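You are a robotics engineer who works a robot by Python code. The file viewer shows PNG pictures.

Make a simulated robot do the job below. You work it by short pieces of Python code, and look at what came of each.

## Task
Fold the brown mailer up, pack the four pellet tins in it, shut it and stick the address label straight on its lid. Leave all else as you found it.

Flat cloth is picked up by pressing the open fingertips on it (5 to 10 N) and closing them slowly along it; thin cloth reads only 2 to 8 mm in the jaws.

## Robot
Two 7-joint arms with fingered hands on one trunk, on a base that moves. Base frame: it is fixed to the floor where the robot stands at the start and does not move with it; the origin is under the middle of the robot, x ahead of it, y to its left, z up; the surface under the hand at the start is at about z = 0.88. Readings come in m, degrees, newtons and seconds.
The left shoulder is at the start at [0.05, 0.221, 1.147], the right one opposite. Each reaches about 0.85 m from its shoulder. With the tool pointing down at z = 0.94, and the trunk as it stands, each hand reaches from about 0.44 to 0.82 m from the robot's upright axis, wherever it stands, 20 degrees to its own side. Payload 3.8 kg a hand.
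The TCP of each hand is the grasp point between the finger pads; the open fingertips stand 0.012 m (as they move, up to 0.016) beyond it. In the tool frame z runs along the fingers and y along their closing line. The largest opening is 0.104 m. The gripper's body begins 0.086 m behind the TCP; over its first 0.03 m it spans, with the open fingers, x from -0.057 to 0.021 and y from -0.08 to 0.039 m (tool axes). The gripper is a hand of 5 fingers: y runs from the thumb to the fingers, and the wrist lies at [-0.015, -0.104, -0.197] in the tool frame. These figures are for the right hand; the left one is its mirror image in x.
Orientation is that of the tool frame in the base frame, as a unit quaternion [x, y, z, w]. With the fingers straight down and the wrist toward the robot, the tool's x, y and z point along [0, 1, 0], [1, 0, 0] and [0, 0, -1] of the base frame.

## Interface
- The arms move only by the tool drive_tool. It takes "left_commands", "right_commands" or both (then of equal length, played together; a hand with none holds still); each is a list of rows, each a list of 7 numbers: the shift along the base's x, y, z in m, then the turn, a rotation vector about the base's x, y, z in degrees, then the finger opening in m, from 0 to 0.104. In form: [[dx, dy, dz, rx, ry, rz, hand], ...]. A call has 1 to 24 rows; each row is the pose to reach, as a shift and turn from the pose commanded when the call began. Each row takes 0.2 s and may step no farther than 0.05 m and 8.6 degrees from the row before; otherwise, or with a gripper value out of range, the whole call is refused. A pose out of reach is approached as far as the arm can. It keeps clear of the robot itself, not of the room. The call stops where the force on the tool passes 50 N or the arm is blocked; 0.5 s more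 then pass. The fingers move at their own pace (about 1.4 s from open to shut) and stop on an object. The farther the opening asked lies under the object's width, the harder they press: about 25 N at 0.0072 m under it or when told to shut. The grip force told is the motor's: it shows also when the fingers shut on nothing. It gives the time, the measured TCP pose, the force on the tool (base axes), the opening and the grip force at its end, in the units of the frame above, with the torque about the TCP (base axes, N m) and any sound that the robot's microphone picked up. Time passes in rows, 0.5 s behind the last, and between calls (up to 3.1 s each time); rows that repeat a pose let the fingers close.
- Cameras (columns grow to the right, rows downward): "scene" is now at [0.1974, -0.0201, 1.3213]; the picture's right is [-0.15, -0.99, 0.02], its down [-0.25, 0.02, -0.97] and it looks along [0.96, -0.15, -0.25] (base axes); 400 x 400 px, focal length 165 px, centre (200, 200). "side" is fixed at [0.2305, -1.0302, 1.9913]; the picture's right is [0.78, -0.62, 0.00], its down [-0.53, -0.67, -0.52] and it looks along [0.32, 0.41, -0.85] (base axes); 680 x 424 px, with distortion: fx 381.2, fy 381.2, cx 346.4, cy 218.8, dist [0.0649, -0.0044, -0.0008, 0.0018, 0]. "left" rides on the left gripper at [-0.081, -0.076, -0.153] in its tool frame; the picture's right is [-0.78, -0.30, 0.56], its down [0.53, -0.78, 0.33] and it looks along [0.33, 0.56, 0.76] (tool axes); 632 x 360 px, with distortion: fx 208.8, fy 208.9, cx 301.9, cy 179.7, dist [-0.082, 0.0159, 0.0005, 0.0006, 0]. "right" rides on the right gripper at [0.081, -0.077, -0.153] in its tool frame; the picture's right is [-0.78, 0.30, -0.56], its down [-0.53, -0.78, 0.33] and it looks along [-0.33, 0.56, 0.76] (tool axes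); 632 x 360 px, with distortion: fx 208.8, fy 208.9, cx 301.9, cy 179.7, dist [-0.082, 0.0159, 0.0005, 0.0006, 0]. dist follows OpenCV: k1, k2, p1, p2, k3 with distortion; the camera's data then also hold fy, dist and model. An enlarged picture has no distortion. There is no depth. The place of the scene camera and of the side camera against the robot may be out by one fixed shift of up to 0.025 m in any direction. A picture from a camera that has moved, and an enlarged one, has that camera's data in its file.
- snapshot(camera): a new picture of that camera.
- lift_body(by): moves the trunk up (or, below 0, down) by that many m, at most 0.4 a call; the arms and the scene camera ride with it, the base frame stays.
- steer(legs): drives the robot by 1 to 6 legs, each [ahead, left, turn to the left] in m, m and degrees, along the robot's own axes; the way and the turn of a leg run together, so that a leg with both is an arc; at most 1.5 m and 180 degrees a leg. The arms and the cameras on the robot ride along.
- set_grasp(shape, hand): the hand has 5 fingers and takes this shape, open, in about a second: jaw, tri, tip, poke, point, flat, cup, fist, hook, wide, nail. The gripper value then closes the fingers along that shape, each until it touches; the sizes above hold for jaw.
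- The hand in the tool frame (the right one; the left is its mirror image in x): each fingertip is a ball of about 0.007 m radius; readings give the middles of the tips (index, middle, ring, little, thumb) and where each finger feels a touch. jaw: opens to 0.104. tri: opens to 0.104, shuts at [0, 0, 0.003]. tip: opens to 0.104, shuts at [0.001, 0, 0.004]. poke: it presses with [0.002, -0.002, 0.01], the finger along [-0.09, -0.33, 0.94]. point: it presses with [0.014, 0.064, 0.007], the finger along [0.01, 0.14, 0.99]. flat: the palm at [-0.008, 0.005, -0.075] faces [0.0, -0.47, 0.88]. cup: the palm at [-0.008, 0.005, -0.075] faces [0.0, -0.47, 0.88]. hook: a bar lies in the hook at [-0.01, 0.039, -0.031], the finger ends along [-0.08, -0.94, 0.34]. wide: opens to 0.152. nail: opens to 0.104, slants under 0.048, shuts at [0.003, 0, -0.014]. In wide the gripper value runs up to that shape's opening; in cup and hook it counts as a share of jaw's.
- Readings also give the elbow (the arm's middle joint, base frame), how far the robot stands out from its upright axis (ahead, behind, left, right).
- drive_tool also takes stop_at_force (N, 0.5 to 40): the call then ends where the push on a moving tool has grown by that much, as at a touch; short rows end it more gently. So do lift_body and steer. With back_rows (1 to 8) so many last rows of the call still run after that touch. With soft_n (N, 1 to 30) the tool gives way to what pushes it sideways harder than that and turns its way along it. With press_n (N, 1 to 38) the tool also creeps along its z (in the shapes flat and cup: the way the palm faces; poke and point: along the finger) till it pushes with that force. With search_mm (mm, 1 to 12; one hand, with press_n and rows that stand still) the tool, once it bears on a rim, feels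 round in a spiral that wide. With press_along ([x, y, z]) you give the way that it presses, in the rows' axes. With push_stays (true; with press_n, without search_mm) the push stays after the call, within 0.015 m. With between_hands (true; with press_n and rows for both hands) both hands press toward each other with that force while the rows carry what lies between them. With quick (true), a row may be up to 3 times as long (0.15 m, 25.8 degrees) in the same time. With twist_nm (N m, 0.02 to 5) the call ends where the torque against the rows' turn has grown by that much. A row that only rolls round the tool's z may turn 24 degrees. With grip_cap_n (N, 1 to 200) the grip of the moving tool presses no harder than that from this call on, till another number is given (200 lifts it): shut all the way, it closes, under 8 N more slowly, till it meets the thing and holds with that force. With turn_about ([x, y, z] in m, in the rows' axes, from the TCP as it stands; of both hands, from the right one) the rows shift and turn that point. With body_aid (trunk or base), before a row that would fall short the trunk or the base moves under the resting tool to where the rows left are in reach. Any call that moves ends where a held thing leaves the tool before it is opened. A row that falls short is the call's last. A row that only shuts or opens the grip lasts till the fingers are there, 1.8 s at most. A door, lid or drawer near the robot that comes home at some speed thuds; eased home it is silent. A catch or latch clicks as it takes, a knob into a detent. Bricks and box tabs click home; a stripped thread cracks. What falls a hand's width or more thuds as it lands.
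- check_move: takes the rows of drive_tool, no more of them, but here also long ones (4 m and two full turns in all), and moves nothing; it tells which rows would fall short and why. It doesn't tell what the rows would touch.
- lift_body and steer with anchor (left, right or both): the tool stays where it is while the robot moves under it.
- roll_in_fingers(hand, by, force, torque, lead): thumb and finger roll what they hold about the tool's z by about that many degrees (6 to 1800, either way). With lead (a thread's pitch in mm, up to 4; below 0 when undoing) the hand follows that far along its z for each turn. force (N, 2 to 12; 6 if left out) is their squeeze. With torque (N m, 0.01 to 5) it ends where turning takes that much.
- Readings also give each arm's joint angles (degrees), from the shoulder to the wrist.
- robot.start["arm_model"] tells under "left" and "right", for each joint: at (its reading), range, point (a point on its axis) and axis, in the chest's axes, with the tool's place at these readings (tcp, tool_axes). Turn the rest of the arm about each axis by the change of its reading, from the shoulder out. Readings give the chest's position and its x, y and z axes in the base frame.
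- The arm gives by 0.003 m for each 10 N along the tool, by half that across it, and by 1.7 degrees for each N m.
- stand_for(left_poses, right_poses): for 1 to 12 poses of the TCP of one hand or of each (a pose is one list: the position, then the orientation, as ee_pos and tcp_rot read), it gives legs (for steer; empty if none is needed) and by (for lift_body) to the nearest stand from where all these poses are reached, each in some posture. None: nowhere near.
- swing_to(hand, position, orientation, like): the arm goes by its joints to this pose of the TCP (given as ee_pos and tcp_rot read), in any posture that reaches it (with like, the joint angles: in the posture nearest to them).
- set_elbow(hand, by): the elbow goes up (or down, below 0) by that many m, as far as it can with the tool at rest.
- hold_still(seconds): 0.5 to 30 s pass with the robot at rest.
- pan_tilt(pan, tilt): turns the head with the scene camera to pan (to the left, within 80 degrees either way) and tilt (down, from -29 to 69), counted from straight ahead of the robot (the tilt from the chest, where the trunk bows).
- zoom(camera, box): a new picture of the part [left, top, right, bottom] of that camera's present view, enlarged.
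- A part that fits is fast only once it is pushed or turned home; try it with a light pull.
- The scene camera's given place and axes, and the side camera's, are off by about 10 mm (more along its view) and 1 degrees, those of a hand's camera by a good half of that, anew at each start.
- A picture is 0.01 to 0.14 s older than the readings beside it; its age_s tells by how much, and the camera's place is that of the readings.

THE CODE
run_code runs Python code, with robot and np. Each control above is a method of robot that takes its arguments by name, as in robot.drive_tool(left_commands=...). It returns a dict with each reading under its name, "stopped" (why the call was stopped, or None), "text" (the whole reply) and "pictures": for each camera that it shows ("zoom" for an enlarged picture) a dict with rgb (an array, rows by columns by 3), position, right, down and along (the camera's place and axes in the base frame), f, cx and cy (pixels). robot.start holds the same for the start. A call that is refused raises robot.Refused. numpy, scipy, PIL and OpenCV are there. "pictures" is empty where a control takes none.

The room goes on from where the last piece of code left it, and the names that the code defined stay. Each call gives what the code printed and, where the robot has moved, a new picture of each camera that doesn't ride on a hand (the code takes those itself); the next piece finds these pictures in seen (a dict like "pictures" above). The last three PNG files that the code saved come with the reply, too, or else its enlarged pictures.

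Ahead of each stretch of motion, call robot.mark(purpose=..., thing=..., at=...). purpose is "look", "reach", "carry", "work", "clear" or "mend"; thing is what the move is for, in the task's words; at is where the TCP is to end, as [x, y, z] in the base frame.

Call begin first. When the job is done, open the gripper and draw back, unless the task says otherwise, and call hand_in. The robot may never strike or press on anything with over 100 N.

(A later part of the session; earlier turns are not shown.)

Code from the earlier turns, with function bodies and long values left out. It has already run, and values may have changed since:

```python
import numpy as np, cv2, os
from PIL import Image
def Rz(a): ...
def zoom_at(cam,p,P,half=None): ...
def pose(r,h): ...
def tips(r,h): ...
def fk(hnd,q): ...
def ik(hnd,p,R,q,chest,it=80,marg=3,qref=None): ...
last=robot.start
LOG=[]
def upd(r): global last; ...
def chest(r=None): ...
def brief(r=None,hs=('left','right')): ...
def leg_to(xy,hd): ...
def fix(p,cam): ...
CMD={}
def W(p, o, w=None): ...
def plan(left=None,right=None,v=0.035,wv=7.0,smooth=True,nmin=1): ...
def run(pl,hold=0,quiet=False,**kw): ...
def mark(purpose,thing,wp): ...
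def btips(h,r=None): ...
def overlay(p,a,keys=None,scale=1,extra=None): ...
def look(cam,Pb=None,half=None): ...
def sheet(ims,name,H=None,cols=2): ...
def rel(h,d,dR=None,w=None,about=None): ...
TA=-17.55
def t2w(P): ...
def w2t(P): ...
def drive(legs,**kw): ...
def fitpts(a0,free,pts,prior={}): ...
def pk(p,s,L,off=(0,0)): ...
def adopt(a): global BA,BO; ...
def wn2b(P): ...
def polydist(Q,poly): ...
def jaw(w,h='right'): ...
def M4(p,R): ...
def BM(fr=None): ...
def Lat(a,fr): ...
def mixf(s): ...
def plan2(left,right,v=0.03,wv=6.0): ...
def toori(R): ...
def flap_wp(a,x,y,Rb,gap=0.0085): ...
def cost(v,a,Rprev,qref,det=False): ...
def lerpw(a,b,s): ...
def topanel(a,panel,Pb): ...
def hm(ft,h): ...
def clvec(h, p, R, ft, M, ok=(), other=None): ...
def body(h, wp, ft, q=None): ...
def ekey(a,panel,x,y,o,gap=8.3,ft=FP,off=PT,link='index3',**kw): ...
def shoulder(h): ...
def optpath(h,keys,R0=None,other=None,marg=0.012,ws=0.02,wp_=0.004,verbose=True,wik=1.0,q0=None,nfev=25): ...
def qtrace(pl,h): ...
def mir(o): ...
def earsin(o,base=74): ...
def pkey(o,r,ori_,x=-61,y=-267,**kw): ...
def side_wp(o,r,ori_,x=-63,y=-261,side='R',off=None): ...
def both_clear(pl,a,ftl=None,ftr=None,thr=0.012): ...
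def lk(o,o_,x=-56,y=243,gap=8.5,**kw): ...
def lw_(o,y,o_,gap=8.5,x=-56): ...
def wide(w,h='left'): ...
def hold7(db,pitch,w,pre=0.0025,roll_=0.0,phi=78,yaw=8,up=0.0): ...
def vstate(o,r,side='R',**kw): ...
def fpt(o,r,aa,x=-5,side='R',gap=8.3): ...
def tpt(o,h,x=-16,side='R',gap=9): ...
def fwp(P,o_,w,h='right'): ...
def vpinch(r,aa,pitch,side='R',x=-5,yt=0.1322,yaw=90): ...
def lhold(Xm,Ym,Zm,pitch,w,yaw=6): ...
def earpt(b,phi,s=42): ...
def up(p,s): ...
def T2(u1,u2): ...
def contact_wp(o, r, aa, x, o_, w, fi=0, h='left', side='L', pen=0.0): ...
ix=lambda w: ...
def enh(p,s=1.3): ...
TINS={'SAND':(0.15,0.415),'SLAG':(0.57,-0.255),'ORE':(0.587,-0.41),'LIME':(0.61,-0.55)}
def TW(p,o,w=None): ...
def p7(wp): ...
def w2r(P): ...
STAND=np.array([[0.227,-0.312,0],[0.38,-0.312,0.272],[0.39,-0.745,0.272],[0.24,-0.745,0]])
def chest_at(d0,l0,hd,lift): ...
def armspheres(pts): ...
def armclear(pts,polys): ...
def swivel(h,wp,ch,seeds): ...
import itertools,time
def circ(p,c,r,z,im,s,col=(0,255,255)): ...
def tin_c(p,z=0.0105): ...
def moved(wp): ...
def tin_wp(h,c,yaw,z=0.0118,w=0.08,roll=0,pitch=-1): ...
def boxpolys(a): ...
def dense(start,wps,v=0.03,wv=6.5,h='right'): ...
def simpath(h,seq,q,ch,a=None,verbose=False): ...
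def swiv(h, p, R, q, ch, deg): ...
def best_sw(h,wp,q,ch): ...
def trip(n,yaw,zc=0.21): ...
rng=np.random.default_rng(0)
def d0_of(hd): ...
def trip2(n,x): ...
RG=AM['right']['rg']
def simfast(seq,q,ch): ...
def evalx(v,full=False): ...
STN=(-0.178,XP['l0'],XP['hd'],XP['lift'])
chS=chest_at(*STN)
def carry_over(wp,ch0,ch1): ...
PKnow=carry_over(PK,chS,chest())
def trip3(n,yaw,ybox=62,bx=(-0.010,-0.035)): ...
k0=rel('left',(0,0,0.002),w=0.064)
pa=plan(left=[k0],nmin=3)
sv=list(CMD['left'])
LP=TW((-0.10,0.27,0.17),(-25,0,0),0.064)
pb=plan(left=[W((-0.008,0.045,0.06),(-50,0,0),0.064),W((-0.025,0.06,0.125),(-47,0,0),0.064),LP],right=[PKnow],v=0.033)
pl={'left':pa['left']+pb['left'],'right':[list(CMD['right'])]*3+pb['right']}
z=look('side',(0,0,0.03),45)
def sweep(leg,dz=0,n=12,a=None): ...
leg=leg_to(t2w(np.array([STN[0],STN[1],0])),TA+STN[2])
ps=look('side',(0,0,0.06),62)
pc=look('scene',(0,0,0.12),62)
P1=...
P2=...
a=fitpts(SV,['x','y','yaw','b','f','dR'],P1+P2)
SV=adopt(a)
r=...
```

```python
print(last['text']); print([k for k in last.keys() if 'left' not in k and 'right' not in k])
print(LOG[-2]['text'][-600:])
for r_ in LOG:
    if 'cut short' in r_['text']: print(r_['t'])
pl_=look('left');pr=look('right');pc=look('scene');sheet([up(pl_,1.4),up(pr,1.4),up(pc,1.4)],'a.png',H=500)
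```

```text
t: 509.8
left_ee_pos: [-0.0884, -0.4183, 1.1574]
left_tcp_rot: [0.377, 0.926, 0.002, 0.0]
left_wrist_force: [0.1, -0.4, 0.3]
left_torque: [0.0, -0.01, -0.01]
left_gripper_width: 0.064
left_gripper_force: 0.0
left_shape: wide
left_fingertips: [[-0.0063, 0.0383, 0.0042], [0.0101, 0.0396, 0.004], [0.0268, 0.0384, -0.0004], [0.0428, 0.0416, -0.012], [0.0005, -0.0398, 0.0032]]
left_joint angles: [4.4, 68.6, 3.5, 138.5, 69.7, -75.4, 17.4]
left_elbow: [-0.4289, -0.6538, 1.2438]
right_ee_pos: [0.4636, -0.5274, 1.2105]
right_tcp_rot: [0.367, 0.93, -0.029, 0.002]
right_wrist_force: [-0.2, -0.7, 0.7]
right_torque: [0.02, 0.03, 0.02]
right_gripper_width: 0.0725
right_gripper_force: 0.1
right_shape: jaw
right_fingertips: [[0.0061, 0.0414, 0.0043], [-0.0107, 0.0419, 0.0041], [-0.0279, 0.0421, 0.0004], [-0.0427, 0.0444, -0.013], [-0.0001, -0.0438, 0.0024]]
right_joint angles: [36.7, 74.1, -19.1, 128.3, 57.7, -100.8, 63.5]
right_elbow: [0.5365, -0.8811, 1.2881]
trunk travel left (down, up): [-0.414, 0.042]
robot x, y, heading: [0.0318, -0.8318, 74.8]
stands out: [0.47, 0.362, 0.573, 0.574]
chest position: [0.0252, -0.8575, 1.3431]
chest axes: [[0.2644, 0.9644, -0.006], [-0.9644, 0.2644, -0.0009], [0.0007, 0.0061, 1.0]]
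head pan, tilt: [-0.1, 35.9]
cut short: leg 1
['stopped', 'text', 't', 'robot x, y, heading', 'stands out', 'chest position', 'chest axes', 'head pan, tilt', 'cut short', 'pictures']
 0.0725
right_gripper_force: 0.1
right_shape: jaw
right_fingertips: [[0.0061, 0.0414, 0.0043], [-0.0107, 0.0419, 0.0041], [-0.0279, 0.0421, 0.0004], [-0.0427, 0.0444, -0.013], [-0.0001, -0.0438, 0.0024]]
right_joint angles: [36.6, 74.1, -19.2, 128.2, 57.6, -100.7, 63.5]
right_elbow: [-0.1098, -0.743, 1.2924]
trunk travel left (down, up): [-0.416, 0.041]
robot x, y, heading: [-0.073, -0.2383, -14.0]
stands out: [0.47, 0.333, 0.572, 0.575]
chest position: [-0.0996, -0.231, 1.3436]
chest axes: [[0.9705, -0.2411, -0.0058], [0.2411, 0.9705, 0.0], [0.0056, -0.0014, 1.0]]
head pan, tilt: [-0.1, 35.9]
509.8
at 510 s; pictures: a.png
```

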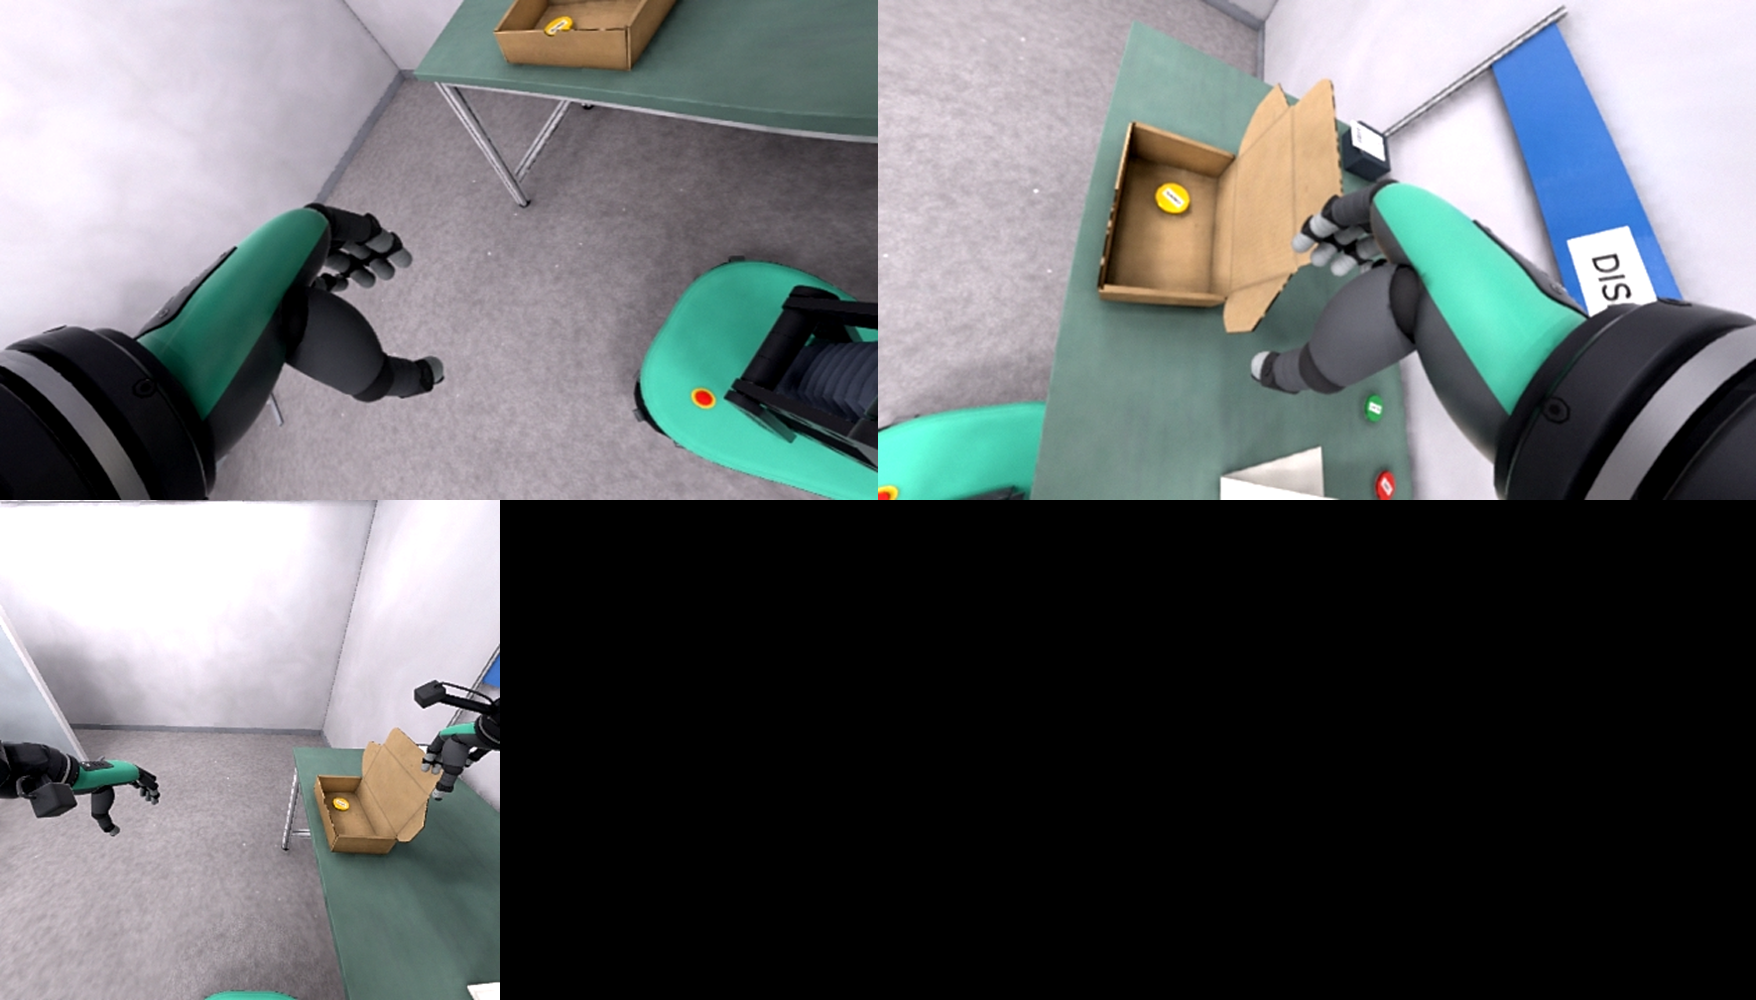

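```python
CMD['right'][2]=0.0725
chS=chest();q=np.array(last['right_joint angles']);D=W((-0.010,-0.035,0.016),(62,0.5,0),0.06)
for yS in(30,42):
  q=np.array(last['right_joint angles'])
  for i,(n,yw_) in enumerate((('SLAG',yS),('ORE',-30),('LIME',-48))):
        T_=trip3(n,yw_);F0=[TW((0.34,-0.175,0.28),(45,0,0),0.075)]+T_[4:]
        o,q1=simpath('right',dense(CMD['right'],F0) if i==0 else dense(D,T_),q,chS,verbose=(i==0 and yS==42))
        o2,q2=simpath('right',dense(T_[-1],T_[-2::-1]+[D]),q1[-1],chS);q=q2[-1];o=np.vstack([o,o2]);qq=np.vstack([q1,q2])
        print('  ',n,'err %.4f'%o[:,0].max(),np.round(o[:,1:].min(0)*1000),'lim',round(np.minimum(qq-RG[:,0],RG[:,1]-qq).min()),'step',round(np.abs(np.diff(qq,axis=0)).max()),np.round(q1[-1]),np.round(q))
```

```text
SLAG err 0.0001 [31. 45. 22. 37. 67.] lim 3 step 23 [ 36.  96. -95.  75.  37. -15. 104.] [ 31.  44. -49.  87.  16. -66.  71.]
   ORE err 0.0002 [35. 49. 20. 39. 61.] lim 4 step 19 [ 22. 100. -90.  79.  66. -40. 132.] [ 28.  42. -44.  87.  14. -66.  69.]
   LIME err 0.0002 [49. 58. 21. 39. 45.] lim 4 step 24 [  30.  101. -115.   71.   88.  -31.  129.] [ 28.  42. -44.  87.  14. -66.  69.]
[ 174 -105  326] [ 25  88 -12 130  64 -90  68] el [ 338 -447  463] err 0.000 arm 137 hand-stand 269 hand-box 37 arm-box 255 wall 456
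[ 200 -118  320] [ 22 111 -18 131  74 -70  75] el [ 324 -489  564] err 0.000 arm 239 hand-stand 241 hand-box 36 arm-box 251 wall 429
[ 227 -130  313] [ 28 116 -28 132  74 -65  75] el [ 317 -511  579] err 0.000 arm 255 hand-stand 214 hand-box 50 arm-box 249 wall 402
[ 253 -141  306] [ 31 121 -35 132  73 -60  75] el [ 310 -529  591] err 0.000 arm 260 hand-stand 189 hand-box 73 arm-box 248 wall 375
[ 280 -152  299] [ 33 124 -41 132  73 -56  76] el [ 303 -543  600] err 0.000 arm 246 hand-stand 167 hand-box 100 arm-box 249 wall 348
[ 306 -163  291] [ 35 126 -46 130  71 -52  76] el [ 298 -553  605] err 0.000 arm 227 hand-stand 143 hand-box 129 arm-box 251 wall 321
[ 333 -172  282] [ 35 128 -51 129  70 -49  77] el [ 295 -560  608] err 0.000 arm 207 hand-stand 121 hand-box 158 arm-box 254 wall 295
[ 360 -181  274] [ 36 129 -55 126  70 -46  76] el [ 293 -564  609] err 0.000 arm 187 hand-stand 101 hand-box 173 arm-box 260 wall 268
[ 389 -190  265] [ 36 129 -58 123  70 -42  74] el [ 293 -565  609] err 0.000 arm 168 hand-stand 85 hand-box 177 arm-box 268 wall 238
[ 420 -197  256] [ 35 129 -61 118  71 -39  71] el [ 295 -563  606] err 0.000 arm 152 hand-stand 72 hand-box 185 arm-box 279 wall 207
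[ 450 -205  246] [ 35 128 -64 113  72 -36  69] el [ 299 -560  601] err 0.000 arm 139 hand-stand 70 hand-box 196 arm-box 290 wall 178
[ 478 -212  234] [ 34 126 -67 109  73 -34  66] el [ 303 -555  595] err 0.000 arm 129 hand-stand 77 hand-box 210 arm-box 303 wall 150
[ 501 -219  221] [ 34 124 -69 104  74 -32  65] el [ 308 -550  587] err 0.000 arm 120 hand-stand 87 hand-box 223 arm-box 314 wall 127
[ 519 -227  207] [ 34 122 -71 101  73 -30  65] el [ 312 -545  580] err 0.000 arm 111 hand-stand 91 hand-box 234 arm-box 323 wall 110
[ 532 -236  187] [ 33 120 -75  98  74 -25  63] el [ 317 -541  572] err 0.000 arm 101 hand-stand 82 hand-box 246 arm-box 334 wall 96
[ 545 -245  161] [ 33 118 -78  94  73 -20  61] el [ 322 -534  560] err 0.000 arm 90 hand-stand 71 hand-box 259 arm-box 347 wall 83
[ 556 -254  131] [ 32 114 -82  89  73 -15  60] el [ 328 -526  544] err 0.000 arm 83 hand-stand 63 hand-box 273 arm-box 359 wall 72
[ 562 -259  101] [ 32 110 -86  85  70 -10  61] el [ 334 -516  526] err 0.000 arm 75 hand-stand 60 hand-box 281 arm-box 365 wall 66
[ 563 -260   72] [ 36 106 -91  81  63  -8  67] el [ 338 -509  505] err 0.000 arm 64 hand-stand 59 hand-box 280 arm-box 362 wall 65
[ 563 -260   42] [  43  101 -100   77   52   -7   77] el [ 341 -503  482] err 0.000 arm 51 hand-stand 64 hand-box 280 arm-box 359 wall 65
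[ 563 -260   12] [  55   97 -113   72   37   -6   92] el [ 342 -492  459] err 0.000 arm 38 hand-stand 76 hand-box 281 arm-box 357 wall 65
   SLAG err 0.0002 [39. 60. 22. 38. 65.] lim 3 step 23 [  55.   97. -113.   72.   37.   -6.   92.] [ 29.  43. -46.  87.  15. -66.  70.]
   ORE err 0.0001 [35. 49. 20. 39. 61.] lim 4 step 22 [ 20. 100. -89.  79.  67. -40. 132.] [ 28.  42. -44.  87.  14. -66.  69.]
   LIME err 0.0002 [49. 58. 21. 39. 45.] lim 4 step 23 [  30.  101. -115.   71.   88.  -31.  129.] [ 28.  42. -44.  87.  14. -66.  69.]
at 510 s; pictures: none, as the robot has not moved
```

```python
def trip4(n,yaw,ybox=58,bx=(-0.010,-0.035)):
    c=TINS[n]
    return [W((bx[0]-0.004,bx[1],0.115),(ybox-4,0,0),0.06),TW((0.092,-0.055,0.20),(32,0,0),0.065),TW((0.175,-0.125,0.265),(12,0,0),0.07),TW((0.36,-0.165,0.255),(0.25*yaw+3,0,0),0.075),TW((0.52,-0.2+0.45*(c[1]+0.2),0.205),(0.75*yaw+1,0,0),0.075),tin_wp('right',c,yaw,0.085,0.075,0,0.5),tin_wp('right',c,yaw,0.012,0.075,0,0.5)]
D=W((-0.010,-0.035,0.016),(58,0.5,0),0.06)
for yS in(34,):
  q=np.array(last['right_joint angles'])
  for i,(n,yw_) in enumerate((('SLAG',yS),('ORE',-30),('LIME',-48))):
        T_=trip4(n,yw_);F0=[TW((0.2,-0.118,0.325),(42,0,0),0.075),TW((0.36,-0.16,0.28),(28,0,0),0.075)]+T_[4:]
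        o,q1=simpath('right',dense(CMD['right'],F0) if i==0 else dense(D,T_),q,chS,verbose=(i==0))
        o2,q2=simpath('right',dense(T_[-1],T_[-2::-1]+[D]),q1[-1],chS);q=q2[-1];o=np.vstack([o,o2]);qq=np.vstack([q1,q2])
        print('  ',n,'err %.4f'%o[:,0].max(),np.round(o[:,1:].min(0)*1000),'lim',round(np.minimum(qq-RG[:,0],RG[:,1]-qq).min()),'step',round(np.abs(np.diff(qq,axis=0)).max()),np.round(q1[-1]),np.round(q),np.round(qq.min(0)),np.round(qq.max(0)))
```

```text
[159 -99 331] [  35   77  -18  130   57 -102   70] el [ 327 -414  417] err 0.000 arm 95 hand-stand 279 hand-box 43 arm-box 255 wall 470
[ 173 -106  329] [  32   80  -16  131   57 -102   76] el [ 332 -425  429] err 0.000 arm 106 hand-stand 260 hand-box 41 arm-box 257 wall 455
[ 189 -114  327] [  28   85  -15  131   58 -101   82] el [ 337 -440  449] err 0.000 arm 124 hand-stand 239 hand-box 41 arm-box 257 wall 438
[ 208 -121  324] [ 24  95 -14 132  63 -94  89] el [ 339 -461  493] err 0.000 arm 166 hand-stand 219 hand-box 49 arm-box 253 wall 420
[ 231 -128  319] [ 25 106 -20 131  67 -85  92] el [ 332 -484  539] err 0.000 arm 212 hand-stand 199 hand-box 64 arm-box 246 wall 396
[ 259 -134  312] [ 29 111 -28 130  68 -79  92] el [ 326 -501  559] err 0.000 arm 233 hand-stand 179 hand-box 86 arm-box 238 wall 369
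[ 288 -141  303] [ 31 115 -34 128  68 -74  92] el [ 321 -514  571] err 0.000 arm 246 hand-stand 160 hand-box 113 arm-box 232 wall 340
[ 318 -148  294] [ 32 118 -39 126  68 -69  91] el [ 317 -523  579] err 0.000 arm 235 hand-stand 145 hand-box 130 arm-box 228 wall 311
[ 347 -156  285] [ 32 120 -43 124  68 -66  91] el [ 314 -529  583] err 0.000 arm 219 hand-stand 134 hand-box 144 arm-box 227 wall 283
[ 374 -165  275] [ 33 121 -48 121  67 -62  89] el [ 311 -535  587] err 0.000 arm 201 hand-stand 124 hand-box 144 arm-box 231 wall 257
[ 401 -175  266] [ 33 123 -52 118  67 -57  87] el [ 309 -540  590] err 0.000 arm 181 hand-stand 108 hand-box 152 arm-box 240 wall 229
[ 430 -186  256] [ 33 123 -56 115  68 -52  84] el [ 307 -544  591] err 0.000 arm 161 hand-stand 95 hand-box 165 arm-box 253 wall 201
[ 457 -197  245] [ 33 124 -60 112  68 -47  82] el [ 308 -546  590] err 0.000 arm 145 hand-stand 88 hand-box 181 arm-box 269 wall 173
[ 483 -208  234] [ 33 123 -64 108  69 -43  79] el [ 309 -545  587] err 0.000 arm 131 hand-stand 89 hand-box 199 arm-box 284 wall 148
[ 504 -218  220] [ 33 122 -67 104  69 -39  77] el [ 312 -543  582] err 0.000 arm 119 hand-stand 91 hand-box 215 arm-box 299 wall 127
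[ 520 -228  205] [ 33 121 -70 101  69 -36  77] el [ 315 -540  577] err 0.000 arm 108 hand-stand 89 hand-box 228 arm-box 310 wall 110
[ 534 -237  184] [ 33 119 -73  98  68 -31  75] el [ 318 -537  569] err 0.000 arm 95 hand-stand 76 hand-box 240 arm-box 321 wall 96
[ 546 -246  158] [ 32 117 -77  95  66 -26  75] el [ 324 -531  558] err 0.000 arm 83 hand-stand 63 hand-box 252 arm-box 334 wall 83
[ 557 -254  129] [ 32 113 -81  91  63 -21  76] el [ 329 -523  542] err 0.000 arm 74 hand-stand 54 hand-box 265 arm-box 345 wall 73
[ 562 -259   99] [ 33 109 -85  87  58 -17  79] el [ 334 -515  524] err 0.000 arm 66 hand-stand 50 hand-box 274 arm-box 351 wall 66
[ 563 -260   71] [ 35 105 -89  83  51 -15  85] el [ 338 -507  505] err 0.000 arm 55 hand-stand 49 hand-box 273 arm-box 348 wall 65
[ 563 -260   42] [ 38 101 -94  79  44 -14  92] el [ 341 -497  484] err 0.000 arm 44 hand-stand 55 hand-box 272 arm-box 344 wall 65
[ 563 -260   12] [  40   96 -100   75   35  -12  102] el [ 342 -485  463] err 0.000 arm 33 hand-stand 67 hand-box 274 arm-box 343 wall 65
   SLAG err 0.0002 [33. 50. 23. 44. 66.] lim 2 step 39 [  40.   96. -100.   75.   35.  -12.  102.] [  67.   50. -100.   86.   32.  -59.   98.] [  24.   50. -100.   75.   32. -113.   70.] [ 85. 124. -14. 132.  69. -12. 124.]
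   ORE err 0.0001 [28. 49. 23. 44. 61.] lim 1 step 8 [  83.  106. -134.   79.   55.  -51.  123.] [  67.   50. -100.   86.   32.  -59.   98.] [  67.   50. -134.   79.   32. -114.   95.] [ 85. 121. -85. 127.  59. -51. 124.]
   LIME err 0.0001 [29. 62. 23. 45. 45.] lim 1 step 9 [  97.  121. -140.   71.   56.  -55.  117.] [  69.   50. -103.   86.   33.  -59.   99.] [  69.   50. -140.   71.   33. -114.   95.] [ 97. 132. -82. 127.  60. -55. 125.]
at 510 s; pictures: none, as the robot has not moved
```

```python
BP=boxpolys(SV);BPs=[BP[k] for k in('l','t','dR','oR')]
def trip5(n,yaw,x,bx=(-0.010,-0.035)):
    c=TINS[n];yb=x[0]
    return [W((bx[0]-0.004,bx[1],0.115),(yb,0,0),0.06),TW((x[1],x[2],x[3]),(x[4],x[5],0),0.065),TW((x[6],x[7],x[8]),(x[9],x[10],0),0.07),TW((0.37,x[11],x[12]),(0.25*yaw+x[13],x[14],0),0.075),TW((0.52,-0.2+0.45*(c[1]+0.2),0.2),(0.75*yaw+0.3*x[13],0.3*x[14],0),0.075),tin_wp('right',c,yaw,0.085,0.075,0,0.5),tin_wp('right',c,yaw,0.012,0.075,0,0.5)]
x0=np.array([60,0.10,-0.065,0.205,48,5,0.19,-0.135,0.262,30,10,-0.17,0.25,10,5.]);sg=np.array([8,0.015,0.015,0.02,10,6,0.02,0.015,0.02,12,7,0.02,0.02,10,6.])
Ch,radh,nmh=hm(jaw(0.07),'right');Ch=np.vstack([Ch[::2],[[0.02,0,0.005],[-0.02,0,0.005]]]);radh=np.r_[radh[::2],0.01,0.01]
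def cyc(x,full=False):
    q=np.array(last['right_joint angles']);D=W((-0.010,-0.035,0.016),(x[0],0.5,0),0.06);pen=0
    for i,(n,yw_) in enumerate((('SLAG',34),('ORE',-30))+((('LIME',-48),) if full else ())):
        T_=trip5(n,yw_,x);F0=[TW((0.23,x[7]+0.005,0.315),(0.5*x[9]+24,0.6*x[10],0),0.075)]+T_[3:]
        s1=dense(CMD['right'],F0,v=0.04,wv=8) if i==0 else dense(D,T_,v=0.04,wv=8);s2=dense(T_[-1],T_[-2::-1]+[D],v=0.04,wv=8)
        es,ca,lm,stp,qs=simfast(s1+s2,q,chS);q=qs[-1]
        cb=min(min((polydist(w2t(p+Ch@R.T),P_)-radh).min() for P_ in BPs+[STAND]) for p,R,w in s2[4:-3]) if i==0 or full else 1
        pen+=10*max(es-0.001,0)+max(0.034-ca,0)+max(0.025-cb,0)+0.002*max(10-lm,0)+0.001*max(stp-12,0)+0.0002*len(s2)
        if full: print(n,round(es,4),'arm',round(ca*1000),'hand',round(cb*1000),'lim',round(lm),'step',round(stp),len(s2),np.round(qs[len(s1)]),np.round(q))
    return pen
bx_,bp_=x0,cyc(x0);t0=time.time();n_=0
while time.time()-t0<50:
    v=bx_+sg*rng.normal(size=len(sg))*(rng.random(len(sg))<0.4);s=cyc(v);n_+=1
    if s<bp_: bp_,bx_=s,v
print(n_,bp_,np.round(bx_,3));cyc(bx_,True)
```

```text
74 0.02411920687278898 [ 56.934   0.091  -0.087   0.218  65.943   2.659   0.19   -0.129   0.256  30.    -12.877  -0.198   0.206  20.93    2.155]
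SLAG 0.0002 arm 33 hand 22 lim 10 step 13 26 [ 35.  96. -95.  75.  34. -12. 105.] [ 31.  42. -49.  86.  14. -69.  76.]
ORE 0.0001 arm 35 hand 22 lim 10 step 19 28 [ 17. 100. -86.  79.  67. -39. 132.] [ 29.  41. -45.  86.  13. -70.  74.]
LIME 0.0002 arm -35 hand 22 lim 7 step 19 31 [-38.  32.  63.  71.  11. -76.  84.] [ 29.  41. -45.  86.  13. -70.  74.]
at 510 s; pictures: none, as the robot has not moved
```

```python
xa=np.array([58,0.093,-0.08,0.215,56,0,0.19,-0.135,0.258,32,-5,-0.185,0.23,15,2.])
def cyc2(x,sw,v=0.03,wv=6.5):
    p,R=pose(last,'right');q=np.array(last['right_joint angles']);q=swiv('right',p,R,q,chS,sw);D=W((-0.010,-0.035,0.016),(x[0],0.5,0),0.06)
    print('sw',sw,np.round(q),'elbow',np.round(w2t(ik('right',p,R,q,chS)[2][3]),3))
    for i,(n,yw_) in enumerate((('SLAG',34),('ORE',-30),('LIME',-48))):
        T_=trip5(n,yw_,x);F0=[TW((0.23,x[7]+0.005,0.315),(0.5*x[9]+24,0.6*x[10],0),0.075)]+T_[3:]
        s1=dense(CMD['right'],F0,v=v,wv=wv) if i==0 else dense(D,T_,v=v,wv=wv);s2=dense(T_[-1],T_[-2::-1]+[D],v=v,wv=wv)
        es,ca,lm,stp,qs=simfast(s1+s2,q,chS);q=qs[-1]
        cb=min(min((polydist(w2t(p+Ch@R.T),P_)-radh).min() for P_ in BPs+[STAND]) for p,R,w in s2[4:-3])
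        print('  ',n,round(es,4),'arm',round(ca*1000),'hand',round(cb*1000),'lim',round(lm),'step',round(stp),np.round(qs[len(s1)]),np.round(q),'j1min',round(qs[:,0].min()))
for sw in(0,-3,-6,-9,-12): cyc2(xa,sw)
```

```text
sw 0 [  37.   74.  -19.  128.   58. -101.   64.] elbow [ 0.323 -0.405  0.409]
   SLAG 0.0002 arm 33 hand 23 lim 10 step 12 [ 37.  96. -97.  75.  34. -12. 104.] [ 32.  43. -50.  86.  15. -68.  75.] j1min 23
   ORE 0.0001 arm 35 hand 24 lim 7 step 17 [ 19. 100. -88.  79.  67. -40. 132.] [ 29.  42. -46.  86.  13. -69.  73.] j1min 11
   LIME 0.0002 arm -33 hand 23 lim 4 step 20 [-38.  32.  63.  71.  11. -76.  84.] [ 29.  42. -46.  86.  13. -69.  73.] j1min -46
sw -3 [ 40.  76. -23. 128.  59. -99.  65.] elbow [ 0.326 -0.408  0.421]
   SLAG 0.0002 arm 33 hand 23 lim 11 step 10 [ 39.  96. -98.  75.  34. -12. 103.] [ 33.  44. -52.  86.  16. -68.  77.] j1min 30
   ORE 0.0002 arm 35 hand 24 lim 9 step 11 [ 22. 100. -91.  79.  66. -40. 132.] [ 31.  43. -48.  86.  14. -69.  75.] j1min 20
   LIME 0.0001 arm 53 hand 23 lim 7 step 17 [  28.  100. -113.   71.   89.  -30.  129.] [ 30.  42. -46.  86.  14. -69.  74.] j1min 10
sw -6 [ 45.  79. -29. 128.  61. -97.  66.] elbow [ 0.329 -0.411  0.432]
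   SLAG 0.0002 arm 33 hand 23 lim 11 step 10 [  42.   96. -101.   75.   35.  -12.  102.] [ 36.  45. -56.  86.  18. -67.  79.] j1min 34
   ORE 0.0 arm 35 hand 24 lim 11 step 8 [ 27. 100. -95.  79.  66. -41. 131.] [ 34.  44. -53.  86.  16. -68.  77.] j1min 27
   LIME 0.0001 arm 56 hand 23 lim 9 step 9 [  33.  101. -117.   71.   87.  -31.  129.] [ 31.  43. -49.  86.  15. -68.  75.] j1min 23
sw -9 [ 53.  81. -37. 128.  62. -95.  67.] elbow [ 0.331 -0.414  0.443]
   SLAG 0.0002 arm 33 hand 23 lim 11 step 11 [  47.   96. -105.   75.   36.  -12.  100.] [ 40.  47. -62.  86.  20. -67.  82.] j1min 40
   ORE 0.0 arm 34 hand 24 lim 11 step 7 [  35.  100. -100.   79.   65.  -42.  131.] [ 38.  46. -59.  86.  19. -67.  80.] j1min 35
   LIME 0.0001 arm 57 hand 23 lim 11 step 7 [  42.  102. -123.   71.   84.  -33.  128.] [ 36.  46. -57.  86.  18. -67.  79.] j1min 34
sw -12 [ 63.  82. -48. 128.  64. -93.  68.] elbow [ 0.332 -0.417  0.454]
   SLAG 0.0002 arm 33 hand 23 lim 11 step 12 [  55.   97. -112.   75.   38.  -13.   97.] [ 46.  49. -71.  86.  23. -65.  86.] j1min 46
   ORE 0.0 arm 33 hand 24 lim 11 step 7 [  46.  101. -109.   79.   63.  -44.  129.] [ 45.  49. -70.  86.  23. -65.  85.] j1min 45
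   LIME 0.0002 arm 55 hand 23 lim 11 step 8 [  58.  105. -132.   71.   79.  -37.  127.] [ 44.  48. -68.  86.  22. -66.  85.] j1min 44
at 510 s; pictures: none, as the robot has not moved
```

```python
def state(h='right'):
    q=np.array(last[h+'_joint angles']);ch=chest();pts=fk(h,q)[2]@ch[1].T+ch[0]
    print('  table',np.round(w2t(pose(last,h)[0])*1000,1),'q',q,'elbow',np.round(w2t(np.array(last[h+'_elbow']))*1000),'arm-stand',round(armclear(pts,[STAND])*1000));return q,ch
def ahead(seq,h='right'):
    o,qs=simpath(h,seq,np.array(last[h+'_joint angles']),chest());print('  ahead: err %.4f'%o[:,0].max(),np.round(o[:,1:].min(0)*1000),np.round(qs[-1]));return o[:,1].min()
T_=trip5('SLAG',34,xa)
mark('reach','green pellet tin (SLAG)',T_[-1])
r=upd(robot.set_elbow(hand='right',by=0.035));print(r['stopped']);state()
F0=[TW((0.23,xa[7]+0.005,0.315),(0.5*xa[9]+24,0.6*xa[10],0),0.075)]+T_[3:-1]
seq=dense(CMD['right'],F0,v=0.033)
if ahead(seq+dense(seq[-1],T_[-1:]))>0.025:
    k=len(seq)-4;r=run({'right':seq[:k]},grip_cap_n=10);state()
    if not r['stopped'] and ahead(seq[k:]+dense(seq[-1],T_[-1:]))>0.022:
        r=run({'right':seq[k:]});state();ahead(dense(CMD['right'],T_[-1:]))
pr=look('right');z=fix(zoom_at('right',pr,t2w(np.array([*TINS['SLAG'],0.01])),70),'right');im=enh(z,1.5);circ(z,TINS['SLAG'],0.0265,0.0105,im,1.5);print(tin_c(z),TINS['SLAG'])
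sheet([im,up(pr,1.5)],'a.png',H=480)
```

```text
None
  table [147.9 -93.5 331. ] q [ 49.7  80.  -34.5 128.3  61.7 -95.6  66.6] elbow [ 329. -414.  442.] arm-stand 116
  ahead: err 0.0001 [ 33.  50.  37. 211.  66.] [  44.   96. -103.   74.   36.  -12.  101.]
t 514.5 stopped: None
right box [ 396.  -292.7  201.9] F(box) [-0.8  0.4  1.1] w 0.0775 gf 0.1 jaw q [40.3, 120.3, -73.9, 101.9, 66.2, -36.7, 72.7]
  > right joints allow a turn about the tool's z of: [110.0, -20.0]
  table [ 517.9 -227.8  201.9] q [ 40.3 120.3 -73.9 101.9  66.2 -36.7  72.7] elbow [ 317. -555.  562.] arm-stand 104
  ahead: err 0.0001 [ 33.  50. 241. 326.  66.] [  46.   96. -104.   75.   37.  -13.  100.]
t 515.8 stopped: None
right box [ 441.4 -324.2   85.2] F(box) [ 0.6  0.3 -0.2] w 0.0776 gf 0.1 jaw q [38.7, 107.5, -89.9, 84.8, 57.8, -17.1, 76.8]
  > right joints allow a turn about the tool's z of: [120.0, -10.0]
  table [ 563.4 -259.3   85.2] q [ 38.7 107.5 -89.9  84.8  57.8 -17.1  76.8] elbow [ 336. -521.  511.] arm-stand 63
  ahead: err 0.0001 [ 33.  51. 273. 343.  66.] [  45.   96. -103.   75.   36.  -13.  100.]
(array([ 0.5639, -0.2611]), array([14. , 34.1])) (np.float64(0.564409423828125), np.float64(-0.2611698608398437))
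at 516 s; pictures: scene, side, a.png
```

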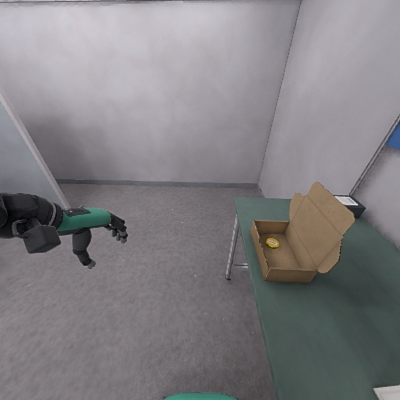

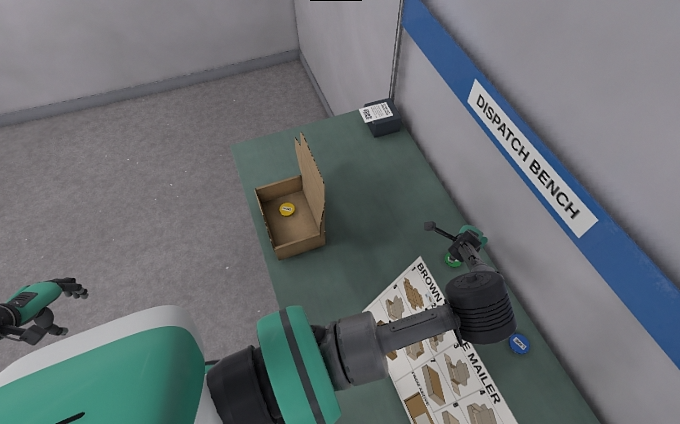

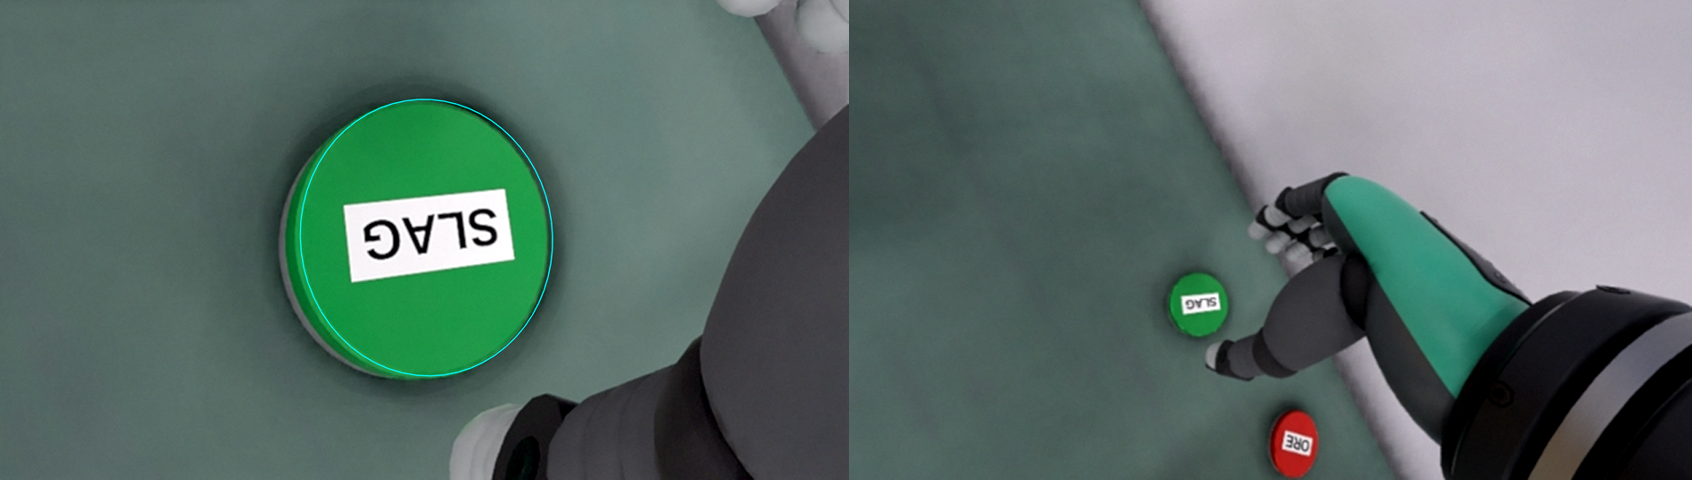

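```python
def grab(n,yaw):
    G=tin_wp('right',TINS[n],yaw,0.0125,0.072,0,0.5);pl=plan(right=[G],v=0.018);pl['right']+=[[G[0],G[1],0.04]]
    r=run(pl,hold=3,grip_cap_n=10);state();print(np.round(w2t(tips(last,'right'))*1000,1));return r
def held():
    pr=look('right');p,R=pose(last,'right');z=fix(zoom_at('right',pr,p,75),'right');return z
r=grab('SLAG',34);z=held();sheet([enh(z,1.4)],'a.png');print(tin_c(z))
```

```text
t 518.5 stopped: None
right box [ 443.7 -323.9   12.9] F(box) [-0.1 -0.1  3.6] w 0.047 gf 9.7 jaw q [42.9, 96.1, -101.2, 74.0, 39.8, -12.3, 97.1]
  > left_mean force: [0.17, 0.35, 0.09]
  > right_mean force: [-0.35, -0.37, 2.49]
  > right_touch: [[0.006, 0.0285, 0.0051], [-0.0103, 0.0256, 0.0042], -, -, [0.0017, -0.0268, 0.0052]]
  > right joints allow a turn about the tool's z of: [100.0, -60.0]
  table [ 565.6 -259.1   12.9] q [  42.9   96.1 -101.2   74.    39.8  -12.3   97.1] elbow [ 343. -486.  462.] arm-stand 35
[[ 588.9 -237.     8.4]
 [ 597.5 -250.6    9.1]
 [ 603.5 -268.    11.9]
 [ 612.3 -277.9   24.5]
 [ 540.3 -275.3    9.7]]
(array([ 0.5677, -0.2596]), array([14. , 34.1]))
at 519 s; pictures: scene, side, a.png
```

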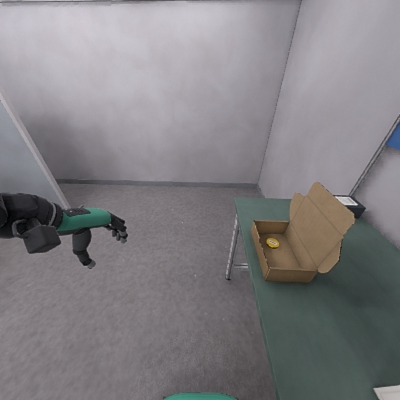

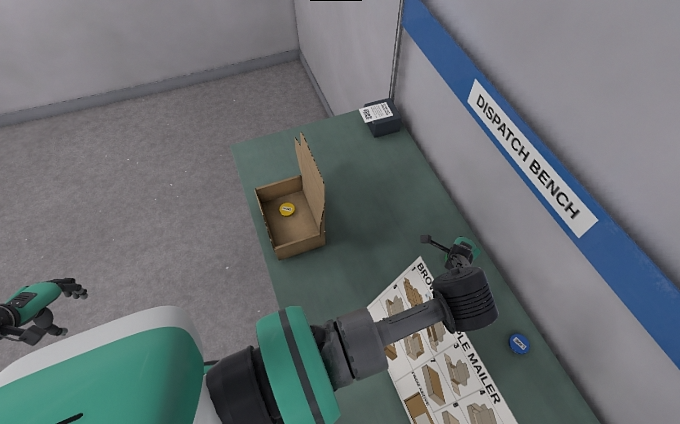

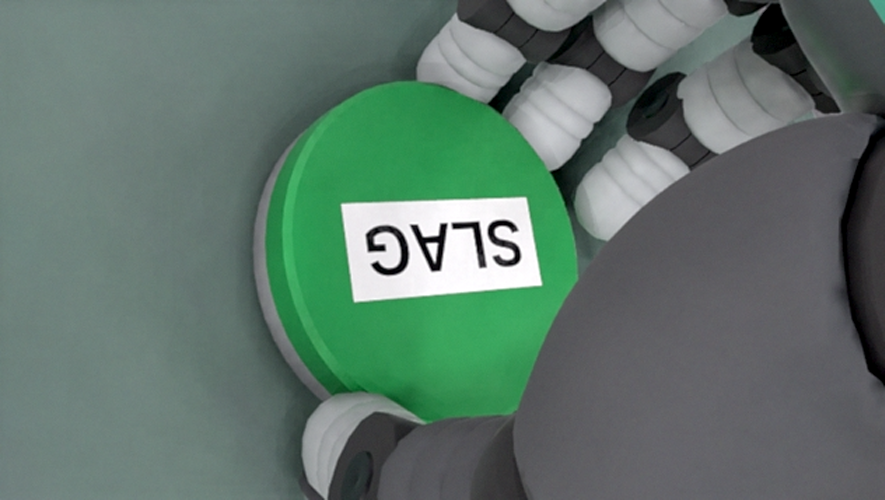

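```python
def deliver(n,yaw,bx,z):
    T_=trip5(n,yaw,xa,bx)
    for t in T_: t[2]=None
    Dn=W((bx[0],bx[1],z+0.007),(xa[0],0.5,0));Df=W((bx[0],bx[1],z),(xa[0],0.5,0),0.04)
    s0=[rel('right',(0,0,0.008),w=0.04),rel('right',(0,0,0.022),w=0.04)]
    seq=s0+dense(s0[-1],T_[-2::-1]+[W((bx[0],bx[1],z+0.035),(xa[0],0.5,0))],v=0.033)+[[Dn[0],Dn[1],0.04],Df]
    if ahead(seq)<0.022: print('NOT RUN');return
    mark('carry','pellet tin %s into the mailer'%n,Df)
    r=run({'right':seq});state();print(np.round(btips('right')*1000,1));return r
r=deliver('SLAG',34,(-0.008,-0.037),0.0165)
z=held();zs=look('side',(0,0,0.03),45);sheet([enh(z,1.4),enh(zs,1.2)],'a.png',H=500)
```

```text
ahead: err 0.0001 [36. 50. 27. 39. 73.] [ 38.  47. -59.  87.  19. -67.  80.]
t 525.8 stopped: None
right box [ -7.4 -35.5  17. ] F(box) [-0.7 -0.   2.1] w 0.0458 gf 10.5 jaw q [39.5, 47.1, -61.6, 85.9, 20.4, -66.1, 80.9]
  > right_touch: [[0.0054, 0.0277, 0.0034], [-0.0099, 0.026, 0.0043], -, -, [0.0007, -0.0261, 0.0036]]
  > right joints allow a turn about the tool's z of: [90.0, -50.0]
  table [114.7  29.7  17. ] q [ 39.5  47.1 -61.6  85.9  20.4 -66.1  80.9] elbow [ 237. -336.  307.] arm-stand 82
[[  4.7  -5.8  12.6]
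 [ 18.2 -14.7  13.3]
 [ 30.8 -28.   16.1]
 [ 42.9 -33.4  28.8]
 [-23.8 -61.2  14.5]]
at 526 s; pictures: scene, side, a.png
```

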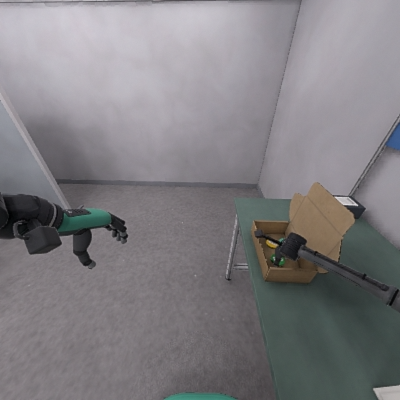

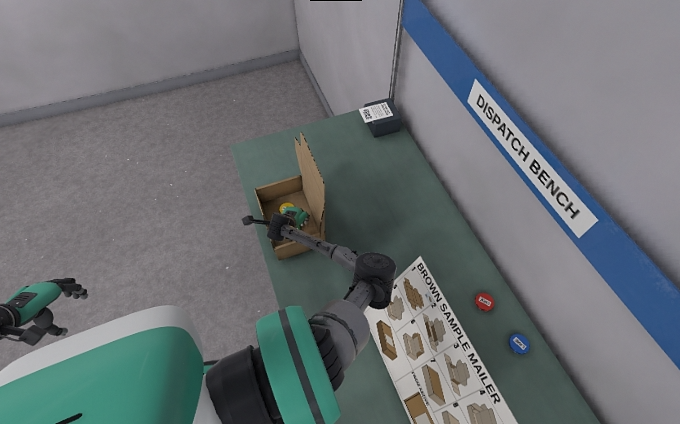

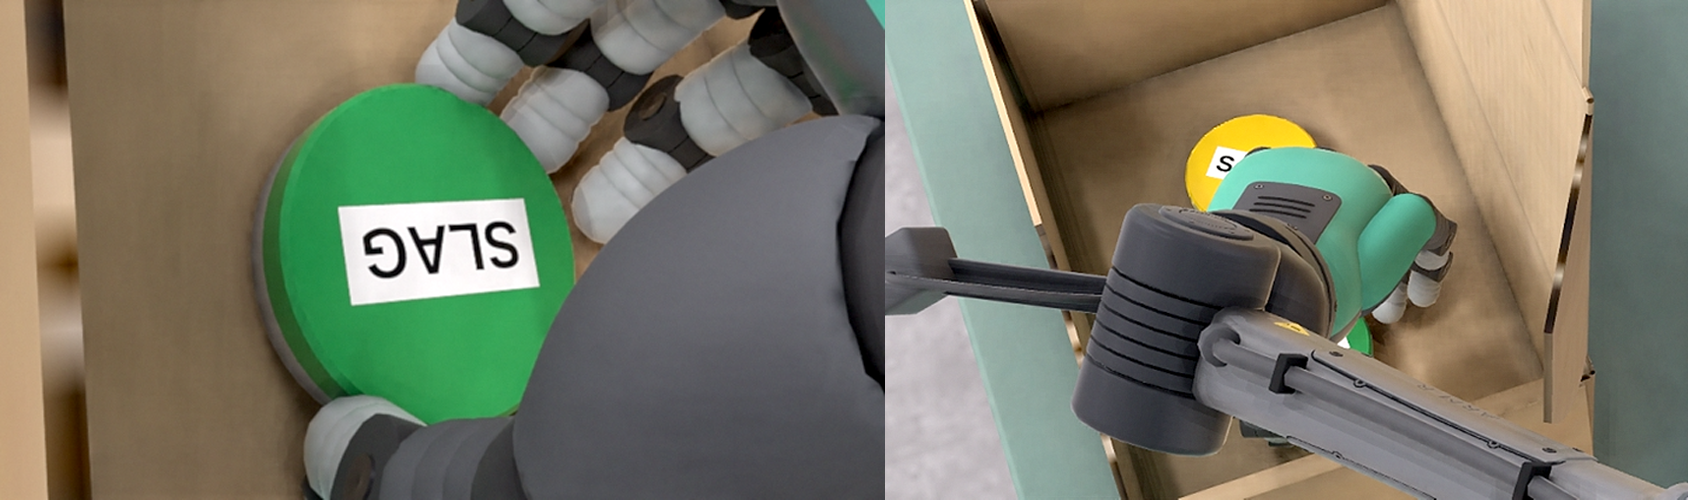

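```python
def fetch(n,yaw,bx,prev):
    T_=trip5(n,yaw,xa,bx);k0=rel('right',(0,0,0.002),w=0.062);o0=plan(right=[k0],nmin=3)['right']
    T_[0][2]=0.062;seq=o0+dense(o0[-1],[rel('right',(0,0,0.035),w=0.062)]+T_[:-1],v=0.033)
    if ahead(seq+dense(seq[-1],T_[-1:]))<0.025: print('NOT RUN');return
    k=min(24,len(seq)-6);mark('reach','pellet tin %s (after letting go of %s)'%(n,prev),T_[-1])
    r=run({'right':seq[:k]},quiet=True);print(r['stopped']);state()
    if not r['stopped'] and ahead(seq[k:]+dense(seq[-1],T_[-1:]))>0.022:
        r=run({'right':seq[k:]});state();ahead(dense(CMD['right'],T_[-1:]))
    pr=look('right');z=fix(zoom_at('right',pr,t2w(np.array([*TINS[n],0.01])),70),'right');im=enh(z,1.3);circ(z,TINS[n],0.0265,0.0105,im,1.3);print(tin_c(z),TINS[n])
    zs=look('side',(0,0,0.03),45);sheet([im,up(pr,1.3),enh(zs,1.1)],'a.png',H=460);return zs
zs=fetch('ORE',-30,(-0.008,-0.037),'SLAG')
```

```text
ahead: err 0.0000 [34. 47. 23. 39. 61.] [ 33. 100. -99.  78.  65. -42. 131.]
None
  table [ 488.2 -261.8  208.7] q [ 39.5 117.8 -67.6 108.7  63.8 -69.9 112.4] elbow [ 321. -547.  559.] arm-stand 111
  ahead: err 0.0000 [ 34.  47. 249. 277.  61.] [  35.  100. -101.   78.   65.  -42.  131.]
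t 533.8 stopped: None
right box [ 458.9 -475.5   84.6] F(box) [ 1.3  0.7 -0.5] w 0.0747 gf 0.0 jaw q [36.2, 111.5, -93.9, 88.3, 67.2, -48.1, 123.7]
  > right joints allow a turn about the tool's z of: [80.0, -130.0]
  table [ 580.7 -410.6   84.6] q [ 36.2 111.5 -93.9  88.3  67.2 -48.1 123.7] elbow [ 335. -528.  529.] arm-stand 61
  ahead: err 0.0000 [ 34.  50. 351. 369.  61.] [  35.  100. -100.   78.   65.  -42.  131.]
(array([ 0.5812, -0.4157]), array([14.1, 34.3])) (np.float64(0.580968017578125), np.float64(-0.41602554321289065))
at 534 s; pictures: scene, side, a.png
```

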